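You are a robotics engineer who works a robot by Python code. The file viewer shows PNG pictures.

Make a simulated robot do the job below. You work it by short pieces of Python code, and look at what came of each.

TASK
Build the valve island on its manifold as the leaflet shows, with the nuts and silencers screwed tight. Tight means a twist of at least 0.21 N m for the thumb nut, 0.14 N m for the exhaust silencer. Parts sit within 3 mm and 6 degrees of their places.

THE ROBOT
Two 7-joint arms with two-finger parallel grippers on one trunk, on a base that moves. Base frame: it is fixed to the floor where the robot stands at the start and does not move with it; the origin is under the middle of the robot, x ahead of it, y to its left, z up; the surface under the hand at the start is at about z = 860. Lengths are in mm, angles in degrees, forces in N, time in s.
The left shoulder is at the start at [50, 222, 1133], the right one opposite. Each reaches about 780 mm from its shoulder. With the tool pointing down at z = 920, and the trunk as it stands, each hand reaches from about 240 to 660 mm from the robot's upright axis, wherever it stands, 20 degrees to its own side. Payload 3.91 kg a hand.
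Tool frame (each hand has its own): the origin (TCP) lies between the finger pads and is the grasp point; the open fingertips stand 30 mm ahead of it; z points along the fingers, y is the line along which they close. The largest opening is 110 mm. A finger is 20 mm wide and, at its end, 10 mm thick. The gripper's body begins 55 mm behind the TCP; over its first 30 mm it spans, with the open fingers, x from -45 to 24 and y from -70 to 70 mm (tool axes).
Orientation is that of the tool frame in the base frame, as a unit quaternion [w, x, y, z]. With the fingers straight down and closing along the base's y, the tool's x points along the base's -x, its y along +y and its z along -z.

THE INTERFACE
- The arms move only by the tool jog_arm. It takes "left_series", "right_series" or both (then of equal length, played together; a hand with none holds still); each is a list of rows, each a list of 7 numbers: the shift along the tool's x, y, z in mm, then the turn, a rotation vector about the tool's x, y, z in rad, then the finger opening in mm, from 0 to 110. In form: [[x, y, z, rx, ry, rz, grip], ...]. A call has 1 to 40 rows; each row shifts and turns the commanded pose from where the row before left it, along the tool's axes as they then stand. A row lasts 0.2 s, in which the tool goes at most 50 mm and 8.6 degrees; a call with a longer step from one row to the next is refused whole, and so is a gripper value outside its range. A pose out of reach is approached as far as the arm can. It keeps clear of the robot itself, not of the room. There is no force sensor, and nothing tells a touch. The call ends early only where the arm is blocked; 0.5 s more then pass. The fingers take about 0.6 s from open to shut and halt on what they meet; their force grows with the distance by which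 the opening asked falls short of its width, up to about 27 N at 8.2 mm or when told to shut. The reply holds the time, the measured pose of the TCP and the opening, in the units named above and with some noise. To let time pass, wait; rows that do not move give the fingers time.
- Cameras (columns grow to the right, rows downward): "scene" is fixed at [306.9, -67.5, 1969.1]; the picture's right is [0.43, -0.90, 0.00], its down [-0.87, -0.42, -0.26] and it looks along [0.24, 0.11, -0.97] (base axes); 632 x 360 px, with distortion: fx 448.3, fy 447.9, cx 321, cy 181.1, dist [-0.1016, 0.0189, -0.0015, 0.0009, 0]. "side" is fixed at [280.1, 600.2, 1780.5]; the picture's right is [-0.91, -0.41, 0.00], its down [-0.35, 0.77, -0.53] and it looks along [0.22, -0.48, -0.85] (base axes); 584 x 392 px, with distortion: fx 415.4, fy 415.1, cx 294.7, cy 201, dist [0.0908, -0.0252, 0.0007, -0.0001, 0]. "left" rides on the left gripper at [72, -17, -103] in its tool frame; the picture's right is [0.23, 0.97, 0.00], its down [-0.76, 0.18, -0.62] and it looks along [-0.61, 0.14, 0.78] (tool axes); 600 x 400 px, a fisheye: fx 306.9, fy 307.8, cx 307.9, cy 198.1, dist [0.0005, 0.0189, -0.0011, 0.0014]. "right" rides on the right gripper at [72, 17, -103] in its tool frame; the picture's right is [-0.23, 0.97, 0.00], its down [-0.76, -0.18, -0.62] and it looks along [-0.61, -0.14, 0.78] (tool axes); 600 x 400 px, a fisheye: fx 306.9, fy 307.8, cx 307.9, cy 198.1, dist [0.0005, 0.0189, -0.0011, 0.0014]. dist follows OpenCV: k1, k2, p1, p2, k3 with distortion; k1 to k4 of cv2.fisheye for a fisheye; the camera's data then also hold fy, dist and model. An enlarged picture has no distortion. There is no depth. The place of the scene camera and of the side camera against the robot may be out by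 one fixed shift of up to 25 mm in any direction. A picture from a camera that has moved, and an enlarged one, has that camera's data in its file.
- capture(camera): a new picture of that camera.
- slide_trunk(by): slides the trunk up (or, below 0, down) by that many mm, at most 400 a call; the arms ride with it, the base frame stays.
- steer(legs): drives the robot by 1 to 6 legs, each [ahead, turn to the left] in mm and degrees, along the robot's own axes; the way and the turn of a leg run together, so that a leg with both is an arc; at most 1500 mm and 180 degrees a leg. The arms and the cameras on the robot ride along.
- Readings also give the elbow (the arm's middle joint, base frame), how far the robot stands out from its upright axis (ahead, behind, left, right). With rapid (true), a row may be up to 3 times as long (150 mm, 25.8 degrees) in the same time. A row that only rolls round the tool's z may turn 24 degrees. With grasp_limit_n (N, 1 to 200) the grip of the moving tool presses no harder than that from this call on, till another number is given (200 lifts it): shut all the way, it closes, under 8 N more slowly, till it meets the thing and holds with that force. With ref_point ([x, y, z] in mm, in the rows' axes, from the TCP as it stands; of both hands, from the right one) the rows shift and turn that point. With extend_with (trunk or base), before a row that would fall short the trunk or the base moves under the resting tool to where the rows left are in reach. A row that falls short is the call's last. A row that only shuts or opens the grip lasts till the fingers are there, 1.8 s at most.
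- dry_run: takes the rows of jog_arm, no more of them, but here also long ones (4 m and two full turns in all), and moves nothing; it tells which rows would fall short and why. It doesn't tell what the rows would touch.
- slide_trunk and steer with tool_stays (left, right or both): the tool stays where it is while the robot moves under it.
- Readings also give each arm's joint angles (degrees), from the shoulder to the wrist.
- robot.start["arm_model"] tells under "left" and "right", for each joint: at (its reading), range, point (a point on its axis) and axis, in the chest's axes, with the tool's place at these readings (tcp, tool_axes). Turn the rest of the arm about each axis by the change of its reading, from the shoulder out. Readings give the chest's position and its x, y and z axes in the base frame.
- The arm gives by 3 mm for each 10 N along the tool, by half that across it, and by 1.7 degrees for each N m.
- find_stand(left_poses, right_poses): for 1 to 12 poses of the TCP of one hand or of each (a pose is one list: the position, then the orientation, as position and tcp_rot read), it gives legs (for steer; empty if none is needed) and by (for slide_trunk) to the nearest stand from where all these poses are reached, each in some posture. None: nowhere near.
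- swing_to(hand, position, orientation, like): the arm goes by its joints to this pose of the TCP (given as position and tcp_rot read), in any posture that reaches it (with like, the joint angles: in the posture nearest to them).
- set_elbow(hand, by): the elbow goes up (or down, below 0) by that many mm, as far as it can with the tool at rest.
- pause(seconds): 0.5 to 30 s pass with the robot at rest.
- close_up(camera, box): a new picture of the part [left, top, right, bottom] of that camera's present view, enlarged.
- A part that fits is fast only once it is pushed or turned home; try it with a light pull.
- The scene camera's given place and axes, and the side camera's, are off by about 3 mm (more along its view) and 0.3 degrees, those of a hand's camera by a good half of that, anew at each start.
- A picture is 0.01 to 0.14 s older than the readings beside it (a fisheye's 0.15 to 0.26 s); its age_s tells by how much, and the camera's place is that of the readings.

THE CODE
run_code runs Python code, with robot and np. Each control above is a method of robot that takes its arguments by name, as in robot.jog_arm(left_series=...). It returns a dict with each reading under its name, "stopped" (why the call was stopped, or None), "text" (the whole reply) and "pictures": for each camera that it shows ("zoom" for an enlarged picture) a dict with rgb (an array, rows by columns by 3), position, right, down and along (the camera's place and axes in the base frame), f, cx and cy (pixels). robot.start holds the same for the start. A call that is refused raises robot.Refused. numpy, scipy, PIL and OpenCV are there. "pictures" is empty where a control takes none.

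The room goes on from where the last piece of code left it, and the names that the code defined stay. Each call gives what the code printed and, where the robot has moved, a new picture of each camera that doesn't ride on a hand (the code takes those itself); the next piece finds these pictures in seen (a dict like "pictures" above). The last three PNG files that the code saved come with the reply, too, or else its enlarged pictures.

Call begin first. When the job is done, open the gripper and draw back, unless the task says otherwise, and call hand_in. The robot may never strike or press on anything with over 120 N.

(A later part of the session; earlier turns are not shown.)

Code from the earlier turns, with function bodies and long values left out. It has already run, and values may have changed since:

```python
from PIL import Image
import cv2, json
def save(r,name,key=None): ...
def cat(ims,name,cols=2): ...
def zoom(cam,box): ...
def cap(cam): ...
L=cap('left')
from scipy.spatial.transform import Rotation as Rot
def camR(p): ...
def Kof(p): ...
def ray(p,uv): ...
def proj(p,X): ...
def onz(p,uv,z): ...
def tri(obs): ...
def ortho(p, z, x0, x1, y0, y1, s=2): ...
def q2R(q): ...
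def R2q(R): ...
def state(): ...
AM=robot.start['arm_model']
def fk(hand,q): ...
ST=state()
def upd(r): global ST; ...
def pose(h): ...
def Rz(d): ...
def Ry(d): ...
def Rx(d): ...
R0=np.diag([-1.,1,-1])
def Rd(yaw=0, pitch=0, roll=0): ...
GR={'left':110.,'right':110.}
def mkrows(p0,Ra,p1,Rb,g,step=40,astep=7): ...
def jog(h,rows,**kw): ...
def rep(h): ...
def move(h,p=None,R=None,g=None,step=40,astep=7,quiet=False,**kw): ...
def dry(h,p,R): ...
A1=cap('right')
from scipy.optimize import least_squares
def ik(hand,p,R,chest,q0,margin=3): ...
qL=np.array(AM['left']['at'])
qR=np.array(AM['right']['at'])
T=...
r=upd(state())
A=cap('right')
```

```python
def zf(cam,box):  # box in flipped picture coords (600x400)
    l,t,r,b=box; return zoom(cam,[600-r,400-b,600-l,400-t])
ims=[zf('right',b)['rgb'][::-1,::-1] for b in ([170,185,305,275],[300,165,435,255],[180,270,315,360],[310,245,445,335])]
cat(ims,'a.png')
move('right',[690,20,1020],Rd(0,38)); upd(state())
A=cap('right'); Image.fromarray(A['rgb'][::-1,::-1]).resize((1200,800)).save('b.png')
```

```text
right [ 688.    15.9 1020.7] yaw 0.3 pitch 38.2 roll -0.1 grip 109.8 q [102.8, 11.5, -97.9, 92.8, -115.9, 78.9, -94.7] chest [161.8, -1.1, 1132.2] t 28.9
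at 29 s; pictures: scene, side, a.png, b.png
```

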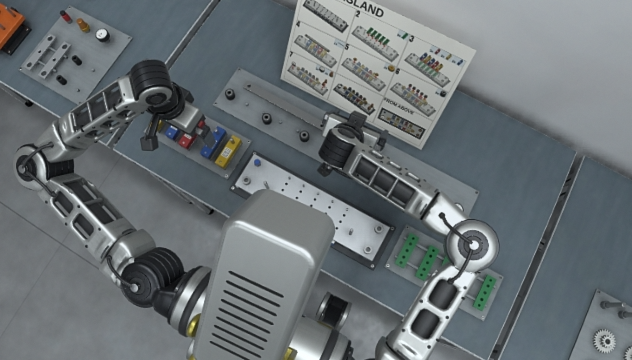

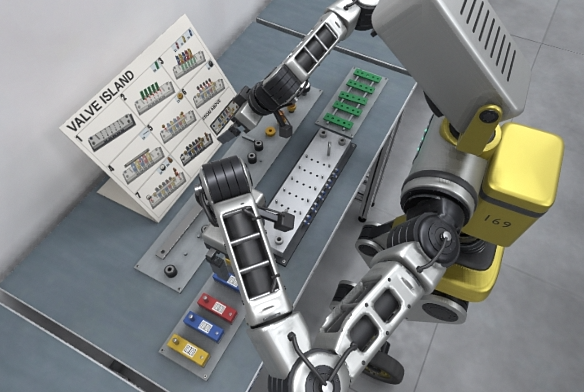

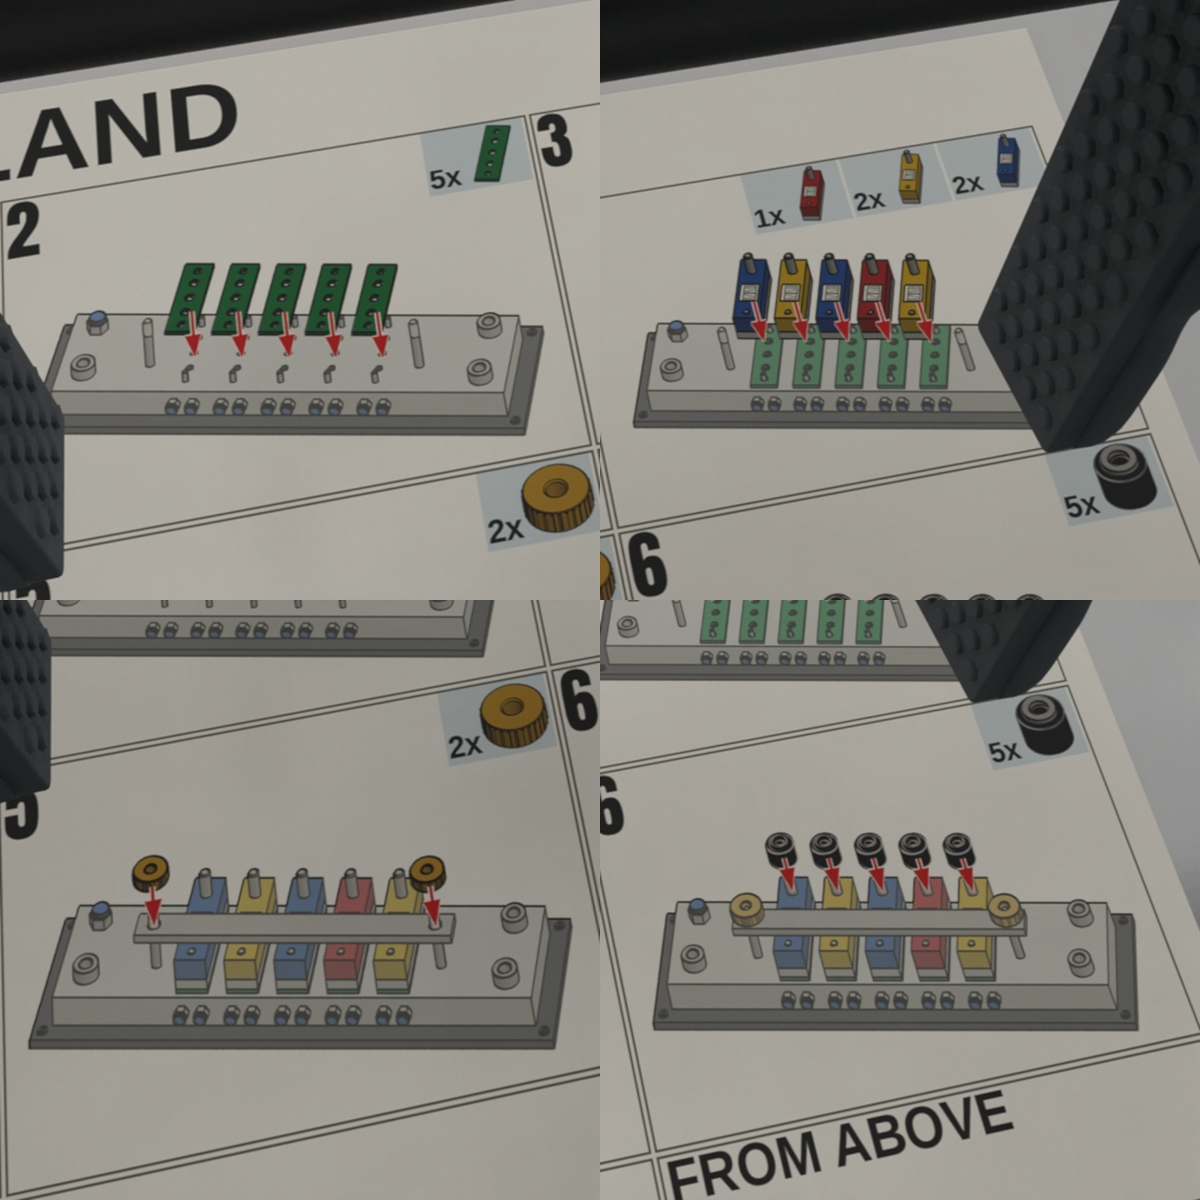

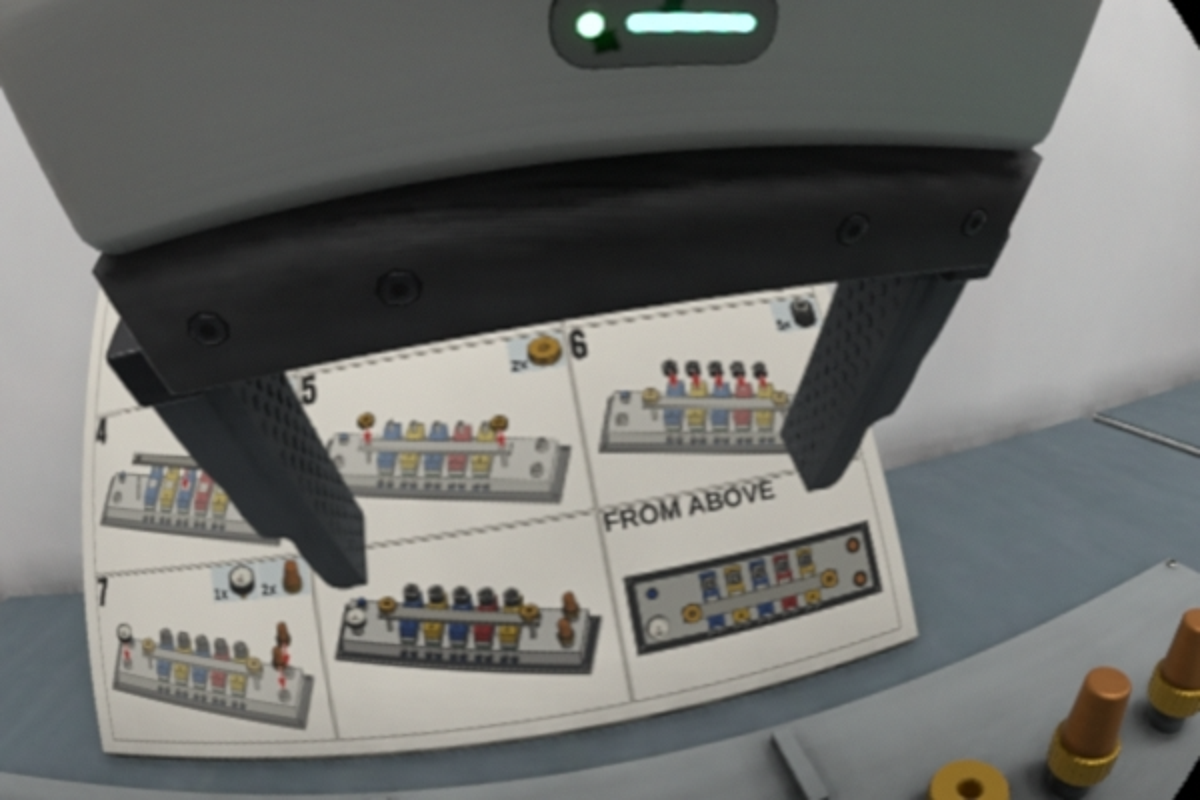

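```python
ims=[zf('right',b)['rgb'][::-1,::-1] for b in ([45,275,165,370],[160,270,310,360],[305,240,450,340],[310,285,360,335])]
cat(ims,'a.png')
```

```text
at 29 s; pictures: a.png
```

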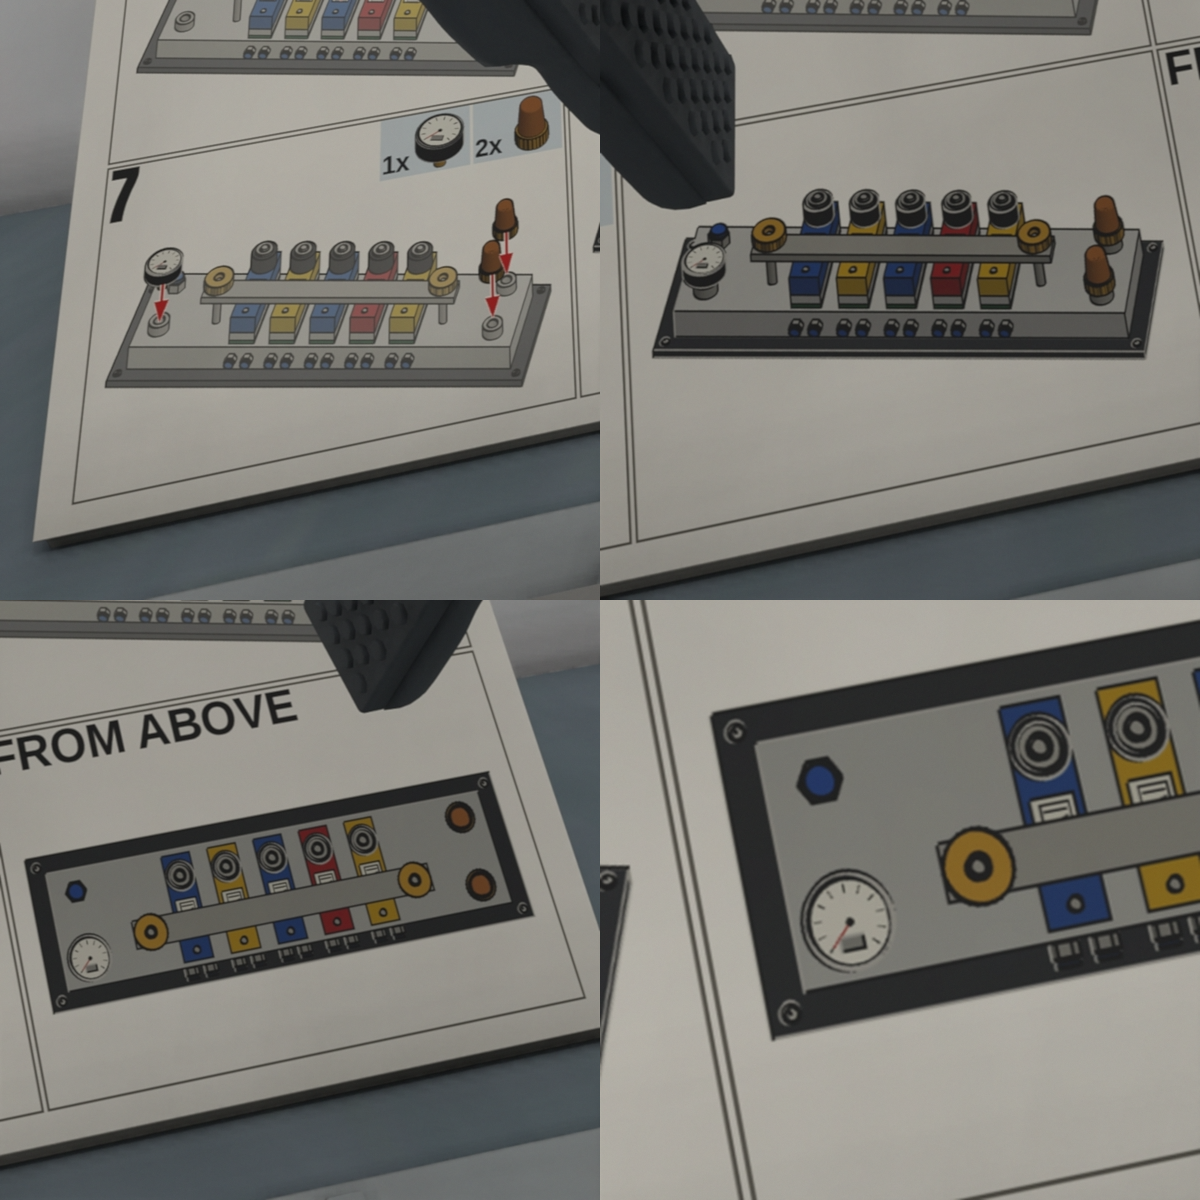

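```python
move('right',[560,-40,1030],Rd(-4,0)); upd(state()); rep('right')
for i in range(3): move('right',[560,-40,1030],Rd(-4,0))
for d in ([1,0,0],[1,0,0],[1,0,0],[-1,0,0],[-1,0,0],[-1,0,0],[0,1,0],[0,1,0],[0,-1,0],[0,-1,0],[0,0,0],[0,0,0],[0,0,10],[0,0,-10]):
    jog('right',[d+[0,0,0,110]]); print(d,ST['right_position'],ST['right_tcp_rot'],ST['t'])
A=cap('right'); Image.fromarray(A['rgb'][::-1,::-1]).resize((1200,800)).save('b.png')
```

```text
right [ 562.7  -38.4 1032.6] yaw -4.1 pitch -0.2 roll 0.4 grip 109.8 q [101.2, 22.1, -86.3, 100.0, -78.0, 95.6, -97.0] chest [161.8, -1.0, 1132.2] t 31.0
right [ 562.5  -38.7 1032.6] yaw -4.2 pitch -0.2 roll 0.3 grip 109.8 q [101.2, 22.1, -86.3, 100.0, -78.0, 95.6, -97.0] chest [161.8, -1.1, 1132.2] t 31.5
right [ 560.7  -39.3 1028.7] yaw -4.2 pitch 0.0 roll -0.1 grip 109.8 q [101.1, 22.1, -86.6, 100.7, -78.4, 95.6, -96.5] chest [161.7, -1.0, 1132.1] t 31.9
right [ 560.3  -41.8 1031.3] yaw -3.7 pitch 0.0 roll -0.1 grip 109.8 q [101.3, 22.4, -86.4, 100.9, -78.2, 95.8, -97.0] chest [161.7, -1.1, 1132.2] t 32.4
right [ 558.6  -38.3 1029.4] yaw -4.2 pitch -0.1 roll -0.0 grip 109.8 q [101.1, 22.1, -86.6, 100.9, -78.4, 95.6, -96.2] chest [161.8, -1.1, 1132.2] t 33.5
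[1, 0, 0] [558.3, -38.3, 1028.7] [-0.001, 0.037, 0.999, 0.0] 34.0
[1, 0, 0] [558.1, -36.5, 1028.6] [-0.001, 0.037, 0.999, 0.0] 34.7
[1, 0, 0] [555.9, -38.5, 1028.4] [-0.001, 0.037, 0.999, 0.0] 35.1
[-1, 0, 0] [557.1, -38.7, 1028.6] [-0.001, 0.037, 0.999, 0.0] 35.5
[-1, 0, 0] [559.0, -38.5, 1030.1] [-0.001, 0.037, 0.999, 0.0] 36.0
[-1, 0, 0] [558.9, -38.4, 1030.0] [-0.001, 0.037, 0.999, 0.0] 36.3
[0, 1, 0] [560.1, -37.1, 1028.7] [-0.001, 0.037, 0.999, 0.0] 36.7
[0, 1, 0] [561.3, -36.7, 1029.1] [-0.001, 0.037, 0.999, 0.0] 37.3
[0, -1, 0] [560.2, -38.4, 1028.8] [-0.001, 0.037, 0.999, 0.0] 37.8
[0, -1, 0] [560.7, -38.1, 1028.0] [-0.001, 0.037, 0.999, 0.0] 38.3
[0, 0, 0] [560.7, -38.1, 1028.0] [-0.001, 0.037, 0.999, 0.0] 38.6
[0, 0, 0] [560.7, -38.1, 1027.9] [-0.001, 0.037, 0.999, 0.0] 38.9
[0, 0, 10] [558.6, -39.4, 1018.6] [-0.001, 0.037, 0.999, -0.001] 39.6
[0, 0, -10] [558.7, -37.0, 1029.7] [-0.001, 0.037, 0.999, 0.0] 40.1
at 40 s; pictures: scene, side, b.png
```

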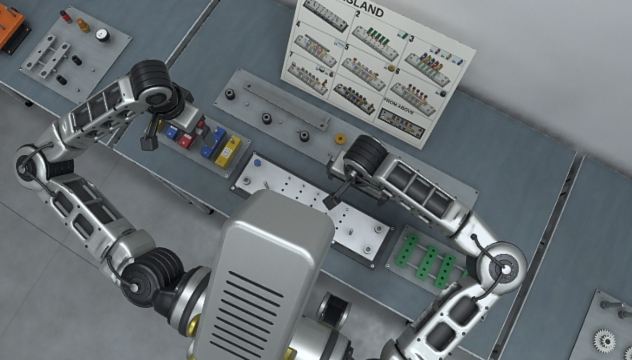

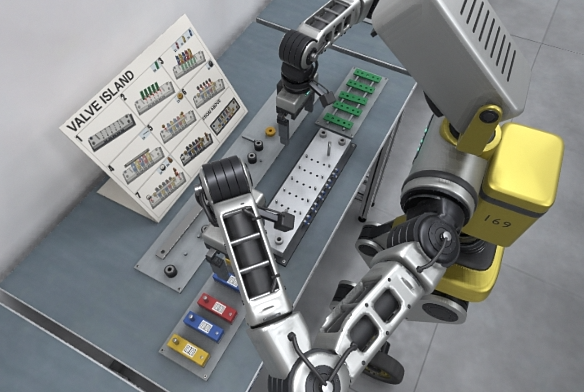

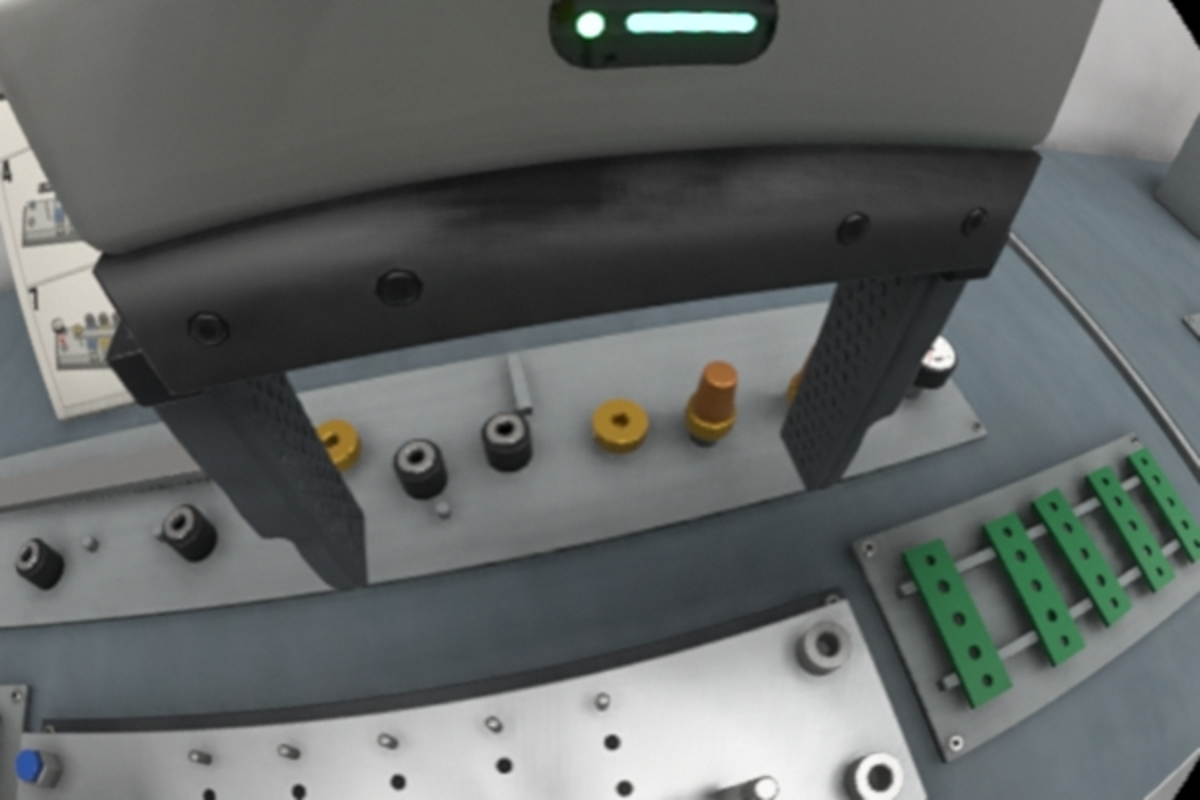

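```python
CMD={'right':[np.array([559.3,-38.3,1029.0]),q2R([-0.001,0.037,0.999,0.0])],'left':list(pose('left'))}
LOG={'left':[],'right':[]}
def jog(h,rows,**kw):
    for i in range(0,len(rows),40):
        r=upd(robot.jog_arm(**{h+'_series':rows[i:i+40]},**kw))
        p,R=CMD[h]
        for w in rows[i:i+40]:
            p=p+R@np.array(w[:3]); R=R@Rot.from_rotvec(w[3:6]).as_matrix(); GR[h]=w[6]
        CMD[h]=[p,R]
        pm,Rm=pose(h)
        LOG[h].append(dict(p=p.copy(),R=R.copy(),pm=pm,Rm=Rm,q=ST[h+'_joint angles'],chest=ST['chest position'],cax=ST['chest axes'],t=ST['t']))
        if r.get('stopped') or 'short' in r['text']: print(r['text']); break
    return r
def fkw(h):
    t,R,_=fk(h,ST[h+'_joint angles']); C=np.array(ST['chest axes']).T
    return C@t+ST['chest position'],C@R
def rep(h):
    p,R=pose(h); pc,Rc=CMD[h]; e=Rot.from_matrix(Rc@R0.T).as_euler('ZYX',degrees=True)
    print(h[0],'cmd',pc,'ypr %.1f %.1f %.1f'%(e[0],-e[1],e[2]),'d',p-pc,'fk',fkw(h)[0]-pc,'dr',np.degrees(Rot.from_matrix(R@Rc.T).as_rotvec()),'g',ST[h+'_grip_width'],'q',np.round(ST[h+'_joint angles']).astype(int),'cz',ST['chest position'][2])
def move(h,p=None,R=None,g=None,step=40,astep=7,quiet=False,**kw):
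    p0,Ra=CMD[h]
    p=p0 if p is None else np.array(p,float); R=Ra if R is None else R
    if g is not None: GR[h]=float(g)
    r=jog(h,mkrows(p0,Ra,p,R,GR[h],step,astep),**kw)
    if not quiet: rep(h)
    return r
def dry(h,p,R):
    p0,Ra=CMD[h]; rows=mkrows(p0,Ra,np.array(p,float),R,GR[h])
    return robot.dry_run(**{h+'_series':rows})['text']
def snap(h,box=None,wait=True):
    if wait: upd(state())
    A=cap(h) if box is None else zoom(h,box)
    A=dict(A); A['cmd']=[CMD[h][0].copy(),CMD[h][1].copy()]; A['meas']=pose(h); A['fk']=fkw(h); A['hand']=h
    return A
SV=[]
for P,yaw in [([480,-40,990],-4),([470,40,990],-4),([470,-100,990],-4),([500,0,1020],-4),([480,-20,990],-30),([480,30,990],25),([450,0,980],-4)]:
    move('right',P,Rd(yaw)); A=snap('right'); SV.append(A)
    pm,Rm=A['meas']; print('   cam in tool',Rm.T@(A['position']-pm), 'fromcmd',A['cmd'][1].T@(A['position']-A['cmd'][0]), (A['cmd'][1].T@A['along']).round(4).tolist())
cat([a['rgb'][::-1,::-1] for a in SV[:6]],'a.png')
```

```text
r cmd [480. -40. 990.] ypr -4.0 -0.0 0.0 d [ 1.3  1.8 -0.8] fk [ 1.05 -0.33 -1.  ] dr [-0.13 -0.34  0.33] g 109.8 q [ 99  24 -89 120 -81  90 -81] cz 1132.0
   cam in tool [  72.67   15.96 -102.43] fromcmd [  71.9    17.63 -101.5 ] [-0.6093, -0.1383, 0.7807]
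r cmd [470.  40. 990.] ypr -4.0 -0.0 0.0 d [ 1.3 -0.2 -1.4] fk [ 0.22 -1.53 -1.37] dr [-0.12 -0.23  0.33] g 109.8 q [ 99   8 -89 109 -81  89 -76] cz 1134.4
   cam in tool [  72.55   15.87 -104.33] fromcmd [  71.53   15.15 -102.7 ] [-0.6095, -0.1402, 0.7803]
r cmd [ 470. -100.  990.] ypr -4.0 -0.0 0.0 d [-1.  -1.5 -0.2] fk [-1.89 -0.88  0.8 ] dr [-0.01 -0.23  0.45] g 109.8 q [100  38 -89 129 -80  91 -85] cz 1131.9
   cam in tool [  71.41   16.74 -104.82] fromcmd [  72.81   14.76 -104.2 ] [-0.6104, -0.1394, 0.7798]
r cmd [ 500.   -0. 1020.] ypr -4.0 -0.0 0.0 d [1.1 0.5 0.9] fk [ 0.96 -0.09  1.2 ] dr [-0.12 -0.11  0.33] g 109.8 q [102  16 -86 108 -77  93 -83] cz 1131.9
   cam in tool [  72.2    14.89 -102.72] fromcmd [  72.02   15.01 -103.1 ] [-0.6105, -0.1394, 0.7797]
r cmd [480. -20. 990.] ypr -30.0 -0.0 0.0 d [-0.4 -1.5  0.3] fk [-0.59 -0.42  0.01] dr [-0.28 -0.16 -0.02] g 109.8 q [101  20 -91 117 -80  88 -54] cz 1132.0
   cam in tool [  72.39   19.04 -102.84] fromcmd [  72.24   17.53 -102.9 ] [-0.6114, -0.1412, 0.7786]
r cmd [480.  30. 990.] ypr 25.0 -0.0 0.0 d [-0.1 -1.1 -1. ] fk [ 0.37 -1.58 -0.18] dr [-0.06 -0.25  0.29] g 109.8 q [  98   11  -89  110  -82   90 -106] cz 1135.7
   cam in tool [  72.72   15.61 -104.  ] fromcmd [  73.82   14.67 -102.5 ] [-0.609, -0.1426, 0.7802]
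r cmd [450.   0. 980.] ypr -4.0 -0.0 0.0 d [ 0.2  0.6 -0.1] fk [ 0.47 -0.57  0.8 ] dr [-0.13 -0.34 -0.13] g 109.8 q [ 98  16 -90 120 -82  88 -72] cz 1135.7
   cam in tool [  72.94   15.41 -103.74] fromcmd [  73.39   15.92 -103.2 ] [-0.6111, -0.1427, 0.7786]
at 53 s; pictures: scene, side, a.png
```

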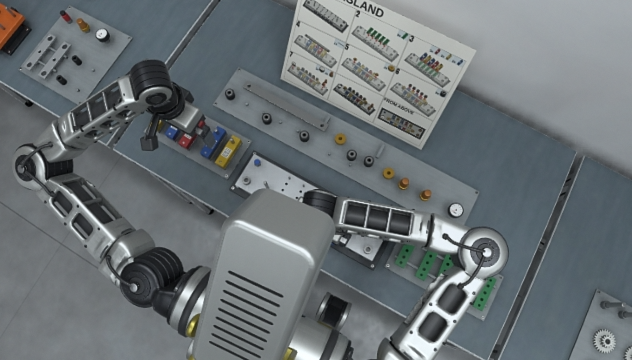

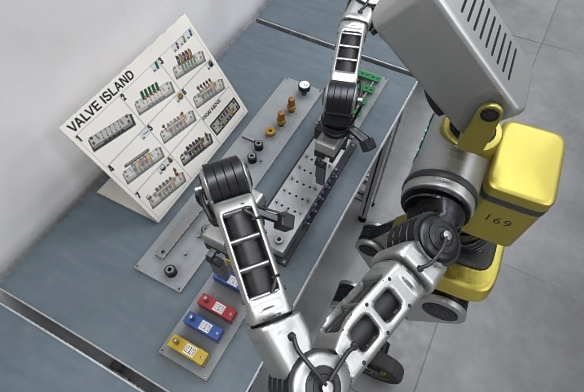

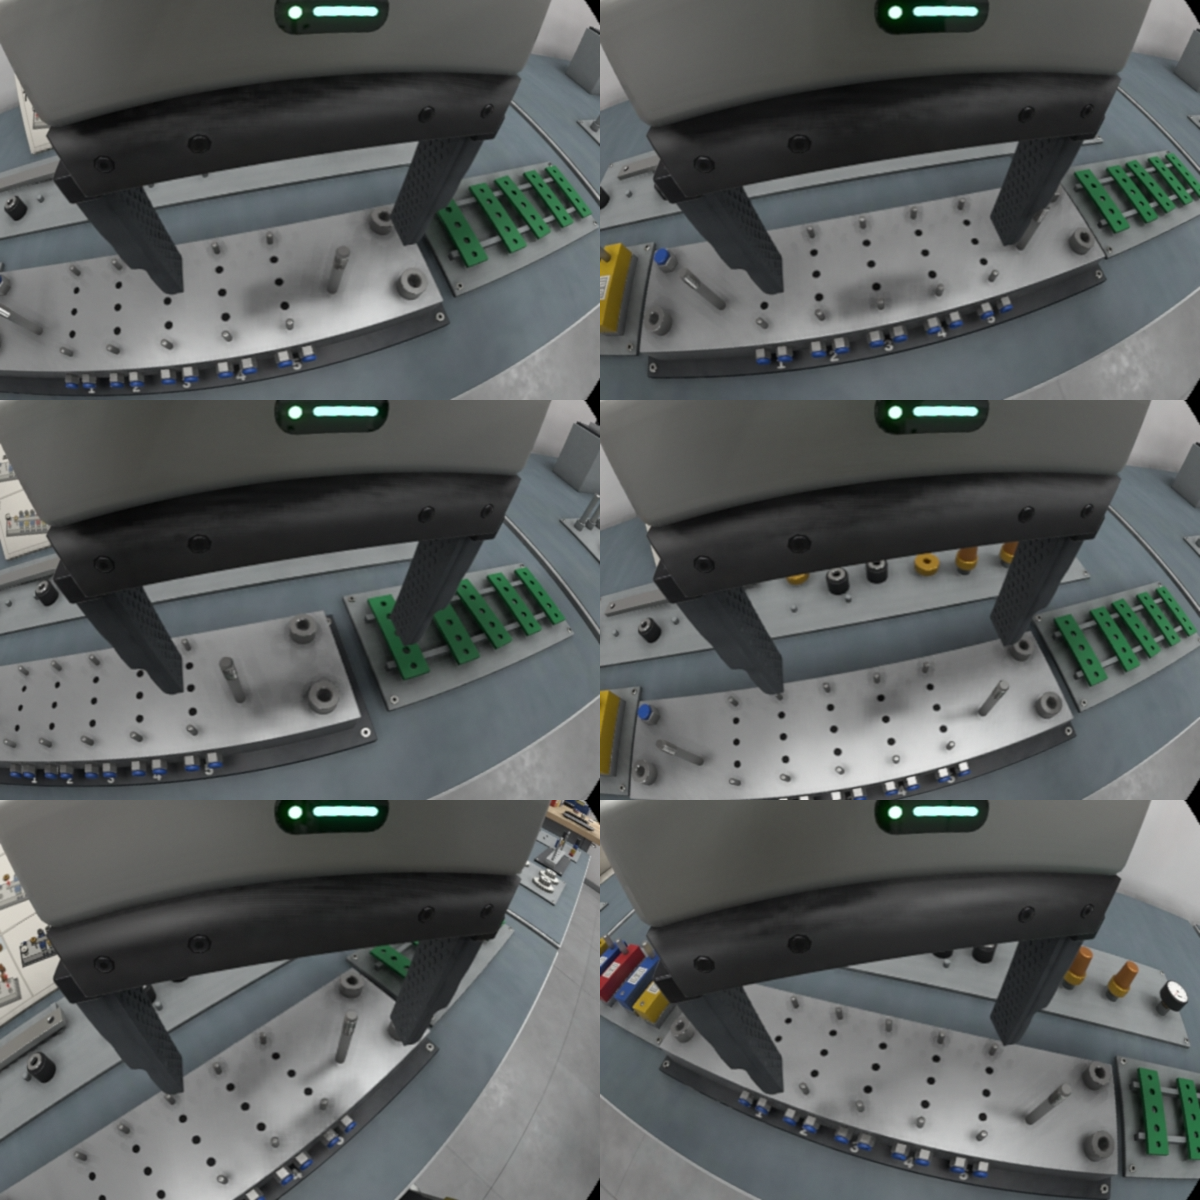

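```python
def fl(u,v): return (599-u,399-v)
print(tri([(SV[0],fl(278,282)),(SV[1],fl(374,241)),(SV[2],fl(191,288)),(SV[3],fl(335,307))]))
print(tri([(SV[0],fl(341,252)),(SV[2],fl(227,262)),(SV[3],fl(403,283)),(SV[5],fl(465,288))]))
def blob(A,uv,rad=7,dark=True):
    g=A['rgb'].astype(float).mean(2); u,v=uv
    for it in range(3):
        iu,iv=int(round(u)),int(round(v))
        if iu-rad<0 or iv-rad<0 or iu+rad>=g.shape[1] or iv+rad>=g.shape[0]: return None
        w=g[iv-rad:iv+rad+1,iu-rad:iu+rad+1]; yy,xx=np.mgrid[-rad:rad+1,-rad:rad+1]; rr=np.hypot(xx,yy)
        ring=(rr>rad-1.5)&(rr<=rad+.5); bg=np.median(w[ring]); mn=w[rr<=rad].min()
        if bg-mn<30: return None
        m=np.clip((bg-w)/(bg-mn)-0.25,0,0.5)*(rr<=rad)
        u=iu+(m*xx).sum()/m.sum(); v=iv+(m*yy).sum()/m.sum()
    if (w[ring]<bg-0.35*(bg-mn)).any(): return None
    return np.array([u,v])
```

```text
(array([494.17, -34.7 , 896.58]), array([1.45, 0.31, 1.25, 0.6 ]))
(array([478.39, -68.18, 950.19]), array([2.79, 1.14, 0.49, 1.28]))
at 53 s; pictures: none, as the robot has not moved
```

```python
def orth(M):
    U,_,V=np.linalg.svd(M); return U@V
TC={'right':[np.array([72.,17,-103]),None],'left':[np.array([72.,-17,-103]),None]}
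TC['right'][1]=orth(np.mean([a['meas'][1].T@camR(a) for a in SV],0))
TC['left'][1]=orth(q2R(robot.start['left_tcp_rot']).T@camR(L))
print(TC['right'][1].T.round(4).tolist(),TC['left'][1].T.round(4).tolist())
TC0={k:[v[0].copy(),v[1].copy()] for k,v in TC.items()}
def withpose(A,p,R,tc=None):
    tc=tc or TC[A['hand']]; B=dict(A); B['position']=p+R@tc[0]; C=R@tc[1]; B['right'],B['down'],B['along']=C[:,0],C[:,1],C[:,2]; return B
def cmdcam(A): return withpose(A,*A['cmd'])
MF=dict(o=np.array([499.5,45.,896.]),yaw=-3.6,py=40.,px=18.)
def M2W(v): return MF['o']+np.array(v,float)@Rz(MF['yaw']).T
ports=np.array([[i*18.,j*40.,0] for j in (2,1,0,-1,-2) for i in (-1,0,1)])
obs=[]
ims=[]
for n,A in enumerate(SV):
    B=cmdcam(A); uv=proj(B,M2W(ports)); im=cv2.resize(A['rgb'],None,fx=1,fy=1).copy()
    for k,u in enumerate(uv):
        b=blob(A,u,8)
        cv2.circle(im,tuple(np.round(u).astype(int)),1,(255,0,0),-1)
        if b is not None and np.linalg.norm(b-u)<7: obs.append((n,k,b)); cv2.circle(im,tuple(np.round(b).astype(int)),7,(0,255,0),1)
    ims.append(im[::-1,::-1])
print(len(obs)); cat(ims[:6],'a.png')
```

```text
[[-0.2274, 0.9738, 0.0002], [-0.7621, -0.1779, -0.6226], [-0.6063, -0.1417, 0.7825]] [[0.2252, 0.9743, 0.0], [-0.7619, 0.1761, -0.6233], [-0.6073, 0.1403, 0.782]]
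89
at 53 s; pictures: a.png
```

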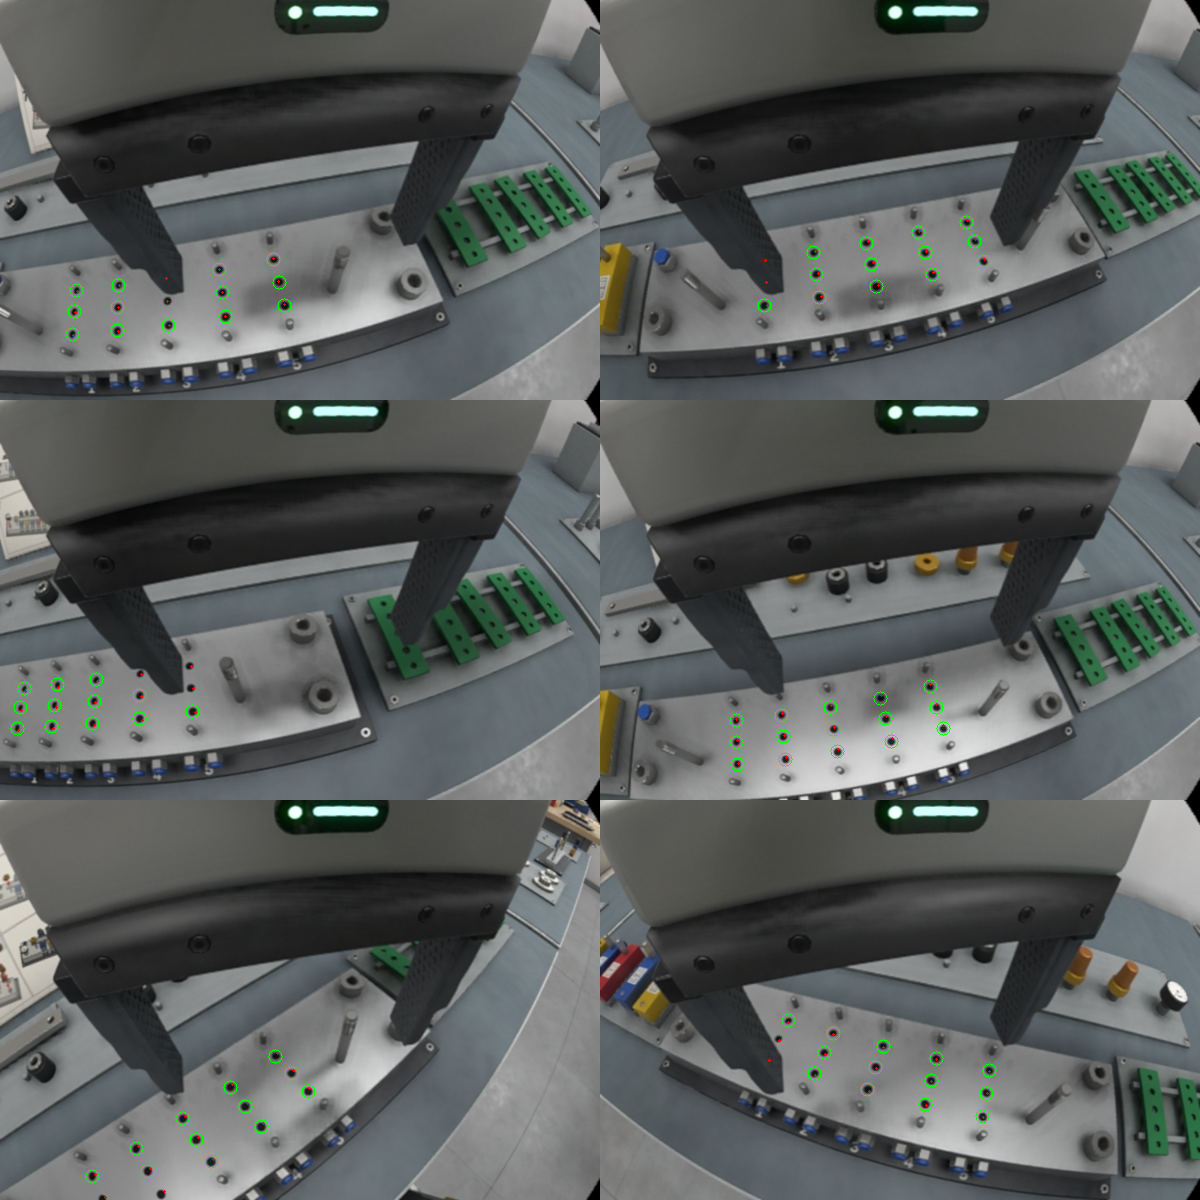

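```python
def setcam(A,c,C):
    B=dict(A); B['position']=c; B['right'],B['down'],B['along']=C[:,0],C[:,1],C[:,2]; return B
def pnp(B,X,uv,prior=None):
    c0=np.array(B['position']);C0=orth(camR(B))
    def mk(x): return setcam(B,c0+x[:3],Rot.from_rotvec(x[3:]).as_matrix()@C0)
    def f(x):
        r=(proj(mk(x),X)-uv).ravel()
        return r if prior is None else np.r_[r,x[:3]*prior[0],np.degrees(x[3:])*prior[1]]
    s=least_squares(f,np.zeros(6),loss='soft_l1',f_scale=0.5,x_scale=[1,1,1,.01,.01,.01]); return mk(s.x),s
for n,A in enumerate(SV):
    o=[(k,b) for m,k,b in obs if m==n]
    B,s=pnp(cmdcam(A),M2W(ports[[k for k,b in o]]),np.array([b for k,b in o]))
    print(n,len(o),s.x[:3],np.degrees(s.x[3:]),'rms',np.sqrt(np.mean(s.fun**2)).round(3))
def bundle(views,obs,sp=0.5,sr=0.15):
    N=len(views)
    def unpack(x):
        o=x[:3];yaw=x[3];py,px=x[4:6]; tc=[TC0['right'][0]+x[6:9],Rot.from_rotvec(np.radians(x[9:12])).as_matrix()@TC0['right'][1]]
        return o,yaw,py,px,tc,x[12:15],x[15:].reshape(N,6)
    def f(x):
        o,yaw,py,px,tc,dR,e=unpack(x); P=o+(ports*[px/18,py/40,1])@Rz(yaw).T; res=[]
        for n,A in enumerate(views):
            p,R=A['cmd']; B=withpose(A,p+e[n,:3],Rot.from_rotvec(np.radians(e[n,3:]+dR)).as_matrix()@R,tc)
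            ks=[k for m,k,b in obs if m==n]; uv=np.array([b for m,k,b in obs if m==n])
            res.append(((proj(B,P[ks])-uv)/0.2).ravel()); res.append(e[n,:3]/sp); res.append(e[n,3:]/sr)
        res+= [x[6:9]/1.5,x[9:12]/0.2,dR/0.3,(x[4:6]-[40,18])/0.3]
        return np.concatenate(res)
    x0=np.r_[MF['o'],MF['yaw'],40,18,np.zeros(9+6*N)]
    s=least_squares(f,x0,loss='soft_l1'); return unpack(s.x),s
(o,yaw,py,px,tc,dR,e),s=bundle(SV,obs); print(o,yaw,py,px,s.x[6:12],dR); print(e); print(np.sqrt(np.diag(np.linalg.inv(s.jac.T@s.jac)))[:15])
```

```text
0 13 [-1.    0.51 -1.83] [-0.3  -0.57  0.43] rms 0.066
1 13 [-0.28 -1.9  -1.74] [-0.15 -0.39  0.48] rms 0.041
2 12 [-1.91 -1.63 -0.88] [-0.19 -0.39  0.47] rms 0.027
3 15 [-0.31 -1.01 -0.58] [-0.15 -0.5   0.49] rms 0.092
4 12 [-1.34 -1.54 -1.18] [-0.36 -0.6   0.26] rms 0.05
5 13 [-1.69 -1.31 -1.96] [-0.04 -0.45  0.42] rms 0.041
6 11 [-1.16 -0.88 -1.22] [-0.19 -0.51  0.16] rms 0.04
[500.47  47.32 897.08] -3.602268536127411 39.97222124068958 17.95259747977489 [-0.93  1.02  0.01 -0.02 -0.17 -0.14] [-0.14 -0.16  0.27]
[[ 0.3   1.55 -0.35 -0.08 -0.04  0.05]
 [ 0.4  -0.33 -0.4  -0.04 -0.01  0.04]
 [-0.93 -0.14  0.01  0.03  0.04  0.1 ]
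 [ 0.71  0.37  0.7   0.05 -0.08  0.09]
 [-0.18 -0.26  0.4  -0.03  0.   -0.11]
 [-0.29 -0.13 -0.53  0.01  0.05  0.  ]
 [-0.12 -0.    0.25  0.03 -0.02 -0.2 ]]
[0.98 0.99 1.75 0.36 0.17 0.08 0.92 1.   1.5  0.16 0.19 0.25 0.17 0.23 0.36]
at 53 s; pictures: none, as the robot has not moved
```

```python
MF['o']=o.copy(); MF['yaw']=yaw; TC['right']=[tc[0].copy(),tc[1].copy()]
dRc={'right':Rot.from_rotvec(np.radians(dR)).as_matrix(),'left':np.eye(3)}
def cmdcam(A): return withpose(A,A['cmd'][0],dRc[A['hand']]@A['cmd'][1])
def toolpose(B):
    tc=TC[B['hand']]; R=camR(B)@tc[1].T; return B['position']-R@tc[0],R
def locports(A):
    B=cmdcam(A); X=M2W(ports); uv=proj(B,X); o=[(k,blob(A,u,8)) for k,u in enumerate(uv)]
    o=[(k,b) for k,b in o if b is not None and np.linalg.norm(b-uv[k])<6]
    B,s=pnp(B,X[[k for k,b in o]],np.array([b for k,b in o])); return B,len(o),np.sqrt(np.mean(s.fun**2))
move('right',[470,40,1000],Rd(-4))
for d in ([0,0,0],[1,0,0],[1,0,0],[-1,0,0],[-1,0,0],[0,.3,0],[0,.3,0],[0,.3,0],[0,.1,0],[0,-1,0],[0,0,0],[0,0,-10],[0,0,10],[0,0,-2],[0,0,-2],[0,0,4],[10,0,0],[-10,0,0]):
    jog('right',[d+[0,0,0,110]]); m0=pose('right')[0]; A=snap('right'); B,n,rms=locports(A); p,R=toolpose(B)
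    print(d,'vis',p-A['cmd'][0],np.degrees(Rot.from_matrix(R@A['cmd'][1].T).as_rotvec()),'read',m0-A['cmd'][0],A['meas'][0]-A['cmd'][0],'fk',A['fk'][0]-A['cmd'][0],n,round(rms,2))
```

```text
r cmd [ 470.   40. 1000.] ypr -4.0 -0.0 0.0 d [-2.1 -3.4  0.9] fk [ 0.07 -2.07  1.26] dr [-0.23 -0.11  0.1 ] g 109.8 q [100   9 -88 109 -80  90 -75] cz 1135.7
[0, 0, 0] vis [-0.97 -1.09  0.67] [-0.23 -0.24  0.06] read [-2.  -3.5  0.9] [-2.  -3.6  0.8] fk [-0.08 -2.29  1.16] 13 0.05
[1, 0, 0] vis [ 0.09 -1.15  0.63] [-0.25 -0.23  0.03] read [-1.   -3.67  0.8 ] [-1.   -3.67  0.8 ] fk [ 0.92 -2.36  1.16] 13 0.04
[1, 0, 0] vis [-0.87  0.18  0.5 ] [-0.25 -0.32  0.07] read [-1.3  -1.04 -0.2 ] [-1.2  -0.94 -0.2 ] fk [ 0.05 -0.93  1.34] 13 0.06
[-1, 0, 0] vis [-0.54 -0.38 -0.45] [-0.19 -0.31  0.05] read [-1.3  -1.17 -0.7 ] [-1.2  -1.17 -0.7 ] fk [ 0.33 -1.35 -0.32] 13 0.04
[-1, 0, 0] vis [-0.78  0.22 -0.53] [-0.23 -0.38  0.05] read [ 0.1 -0.3 -1.5] [ 0.  -0.3 -1.5] fk [ 0.17 -0.58 -0.22] 13 0.05
[0, 0.3, 0] vis [-0.86 -0.08 -0.52] [-0.23 -0.41  0.05] read [-0.02 -0.6  -1.5 ] [-0.02 -0.6  -1.5 ] fk [ 0.15 -0.88 -0.22] 13 0.05
[0, 0.3, 0] vis [-0.79 -0.33 -0.54] [-0.27 -0.39  0.03] read [-0.04 -0.9  -1.5 ] [-0.04 -0.9  -1.5 ] fk [ 0.13 -1.18 -0.22] 13 0.05
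[0, 0.3, 0] vis [-1.03  0.38 -0.5 ] [-0.29 -0.25  0.03] read [-0.56 -0.5   0.1 ] [-0.46 -0.4   0.2 ] fk [-0.64 -0.62 -0.29] 13 0.04
[0, 0.1, 0] vis [-0.9   0.15 -0.42] [-0.25 -0.18  0.04] read [-0.47 -0.6   0.2 ] [-0.47 -0.6   0.2 ] fk [-0.19 -1.12 -0.21] 13 0.04
[0, -1, 0] vis [-0.69  0.25 -0.54] [-0.29 -0.36  0.02] read [-0.5 -2.   0.7] [-0.6 -2.   0.7] fk [ 0.68 -1.31 -0.14] 13 0.05
[0, 0, 0] vis [-0.77  0.35 -0.55] [-0.3  -0.38  0.01] read [-0.6 -1.9  0.7] [-0.6 -1.9  0.7] fk [ 0.23 -0.91 -0.22] 13 0.05
[0, 0, -10] vis [-0.93  0.06  0.22] [-0.19 -0.47  0.06] read [ 0.5  0.3 -1.1] [ 0.6  0.2 -1.4] fk [ 0.63 -0.98  0.88] 13 0.04
[0, 0, 10] vis [-0.45  0.14  0.27] [-0.28 -0.19  0.04] read [ 1.1 -1.2 -1.1] [ 1.  -1.1 -1. ] fk [ 0.34 -1.09  0.88] 13 0.05
[0, 0, -2] vis [-0.71  0.05 -0.69] [-0.24 -0.38  0.05] read [-0.1 -2.5 -0.8] [ 0.  -2.5 -0.7] fk [ 0.27 -1.17 -0.16] 13 0.06
[0, 0, -2] vis [-0.78  0.2  -0.62] [-0.25 -0.48  0.02] read [-0.2 -0.3  0. ] [-0.1 -0.5 -0.1] fk [-1.05  0.26 -1.37] 13 0.05
[0, 0, 4] vis [-0.42  0.11 -0.35] [-0.27 -0.27  0.04] read [-1.2 -0.6 -0.6] [-1.2 -0.6 -0.7] fk [-0.59  0.19 -0.86] 13 0.05
[10, 0, 0] vis [-0.45  0.43 -0.35] [-0.22 -0.39  0.07] read [-0.82 -0.9  -0.6 ] [-0.82 -0.9  -0.7 ] fk [-0.72  0.67 -1.26] 12 0.06
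[-10, 0, 0] vis [-1.16  0.24 -0.42] [-0.16 -0.31  0.07] read [ 0.  -0.2 -0.8] [-0.5 -0.1 -1. ] fk [-0.88  0.33 -1.39] 13 0.04
at 71 s; pictures: scene, side
```

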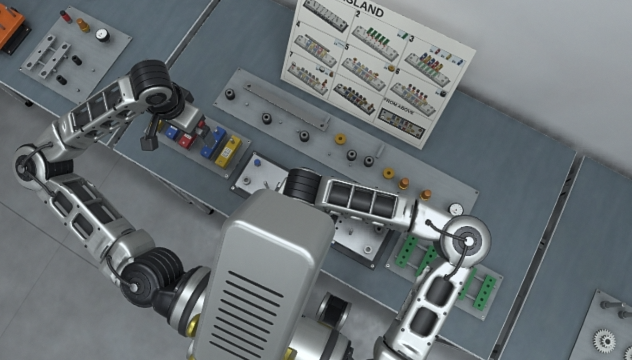

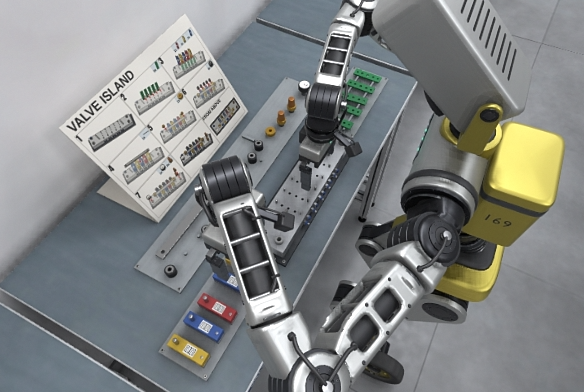

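```python
def zat(B,X,half=50):
    # enlarged picture around world point X; B is a full view with a refined pose, A its raw data
    h=B['hand']; u,v=proj(B,X)[0]
    l=min(max(u-half,0),600-2*half); t=min(max(v-half,0),400-2*half)
    Z=dict(zoom(h,[l,t,l+2*half,t+2*half])); raw=B['raw']
    C=orth(camR(B))@orth(raw).T@orth(camR(Z)); Z['hand']=h; Z['cmd']=B['cmd']
    return setcam(Z,np.array(B['position']),C)
_snap=snap
def snap(h,wait=True):
    A=_snap(h,None,wait); A['raw']=camR(A); return A
def flipim(A): return np.ascontiguousarray(A['rgb'][::-1,::-1])
A=snap('right'); B,n,rms=locports(A); V1=B
Zs=[zat(B,M2W(v),40) for v in ([-30,0,0],[30,0,0],[-10,-116,30],[-10,116,30])]
print({k:v for k,v in Zs[0].items() if k not in('rgb',)}); print(Zs[0]['rgb'].shape)
def mark(Z,X,im=None,col=(255,0,0),r=2):
    im=Z['rgb'].copy() if im is None else im
    for u in proj(Z,X):
        if np.all(np.abs(u)<5000): cv2.circle(im,tuple(np.round(u*16).astype(int)),r*16,col,-1,cv2.LINE_AA,4)
    return im
cat([mark(Z,M2W(ports))[::-1,::-1] for Z in Zs],'a.png')
```

```text
{'position': array([ 398.44,   63.57, 1102.15]), 'right': array([ 0.29,  0.96, -0.  ]), 'down': array([ 0.74, -0.23,  0.63]), 'along': array([ 0.6 , -0.18, -0.78]), 'f': 2010.4, 'cx': 223.4, 'cy': 1026.4, 'age_s': 0.193, 'hand': 'right', 'cmd': [array([ 470.,   40., 1000.]), array([[-1.  ,  0.07,  0.  ],
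       [ 0.07,  1.  , -0.  ],
       [ 0.  ,  0.  , -1.  ]])]}
(600, 600, 3)
at 71 s; pictures: scene, side, a.png
```

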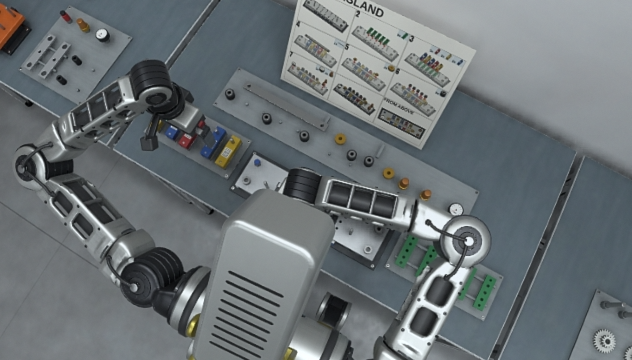

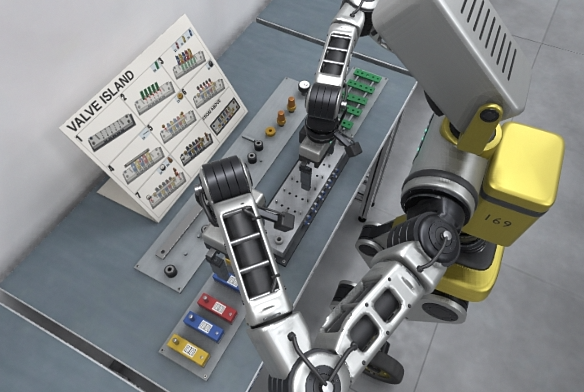

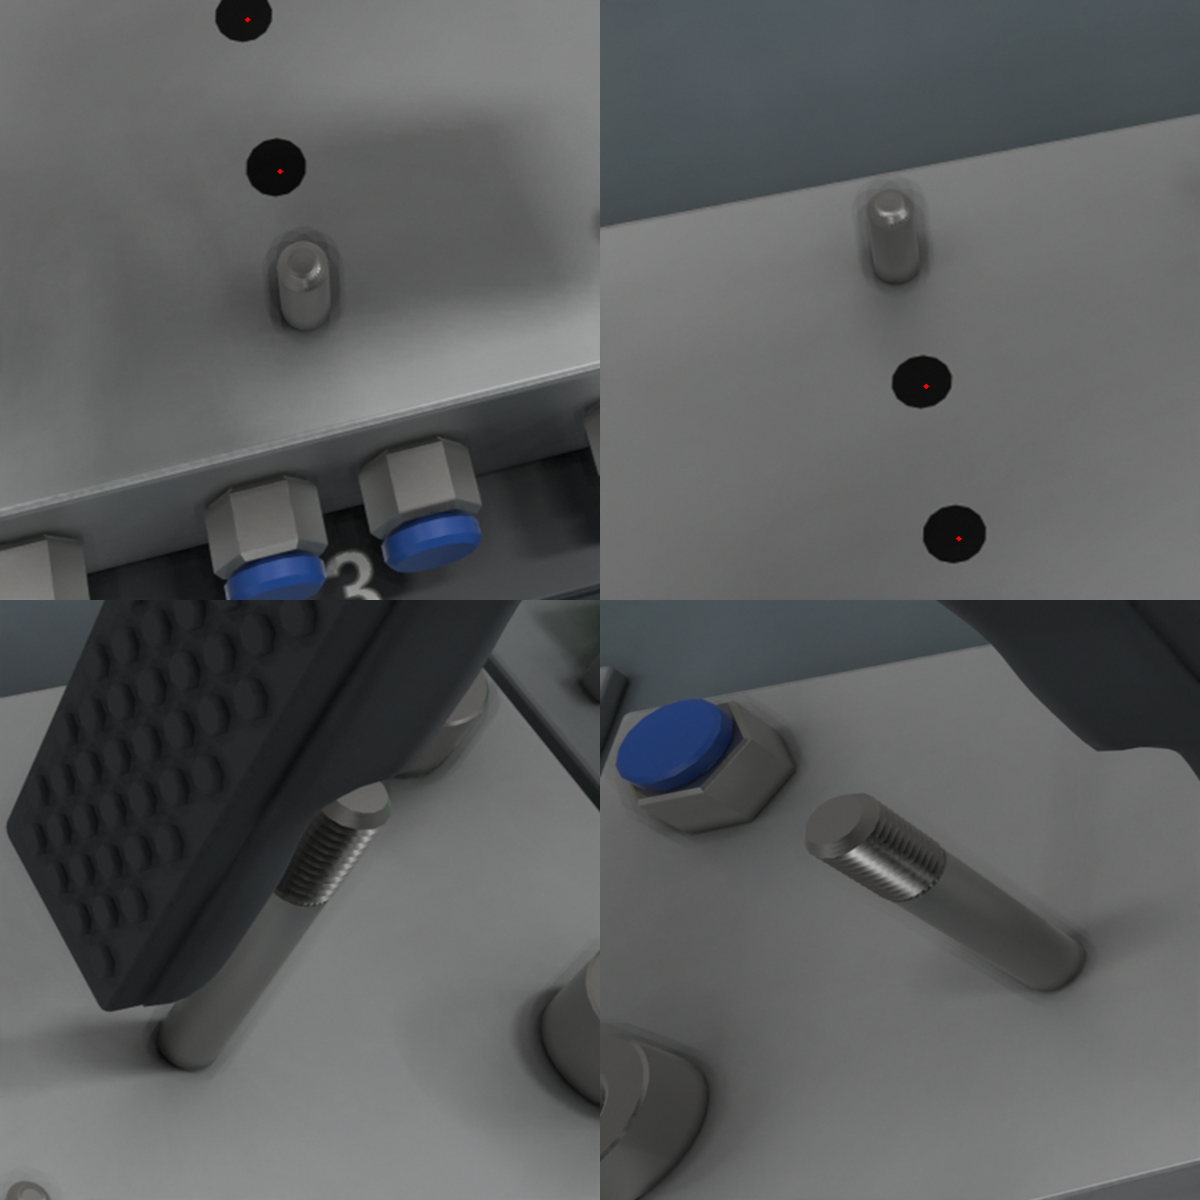

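```python
def zblob(Z,uv,rad=45):
    return blob(Z,uv,rad)
for Z in Zs[:2]:
    for k,X in enumerate(M2W(ports)):
        u=proj(Z,X)[0]
        if 50<u[0]<550 and 50<u[1]<550:
            b=zblob(Z,u)
            if b is not None:
                d=ray(Z,b-[0.0,0.0])[0]; print(k,b-u,proj(B,B['position']+d*200)[0]-blob(B,proj(B,X)[0],8))
for v,hf in (([0,-80,0],40),([0,40,0],60),([0,0,0],100),([0,0,0],30)):
    Z=zat(B,M2W(v),hf)
    for k,X in enumerate(M2W(ports)):
        u=proj(Z,X)[0]
        if 50<u[0]<550 and 50<u[1]<550:
            b=zblob(Z,u,int(Z['f']/45)); b0=blob(B,proj(B,X)[0],8)
            if b is not None and b0 is not None:
                d=ray(Z,b)[0]; print(hf,Z['f'],k,b-u,proj(B,B['position']+d*200)[0]-b0)
```

```text
6 [4.   4.12] [0.64 0.65]
7 [4.36 4.6 ] [0.52 0.61]
8 [4.24 4.49] [0.62 0.62]
40 2050.3 12 [4.48 4.33] [0.5  0.52]
40 2050.3 13 [4.21 4.21] [0.6  0.62]
40 2050.3 14 [4.01 4.16] [0.61 0.58]
60 1317.9 0 [3.02 2.89] [0.61 0.58]
60 1317.9 3 [2.72 2.87] [0.61 0.66]
60 1317.9 4 [2.72 2.9 ] [0.67 0.62]
60 1317.9 5 [2.69 2.97] [0.55 0.68]
60 1317.9 8 [2.46 2.97] [0.61 0.69]
100 793.7 3 [1.4  1.52] [0.52 0.58]
100 793.7 4 [1.43 1.51] [0.59 0.53]
100 793.7 5 [1.39 1.53] [0.46 0.58]
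100 793.7 6 [1.4 1.5] [0.57 0.61]
100 793.7 7 [1.42 1.5 ] [0.47 0.56]
100 793.7 8 [1.33 1.49] [0.55 0.58]
100 793.7 9 [1.48 1.51] [0.52 0.47]
100 793.7 10 [1.41 1.48] [0.56 0.58]
100 793.7 11 [1.34 1.48] [0.5  0.59]
30 2238.2 6 [4.62 4.8 ] [0.66 0.68]
30 2238.2 7 [4.55 4.73] [0.54 0.62]
30 2238.2 8 [4.37 4.7 ] [0.64 0.64]
at 71 s; pictures: 192_zoom.png, 193_zoom.png, 194_zoom.png
```

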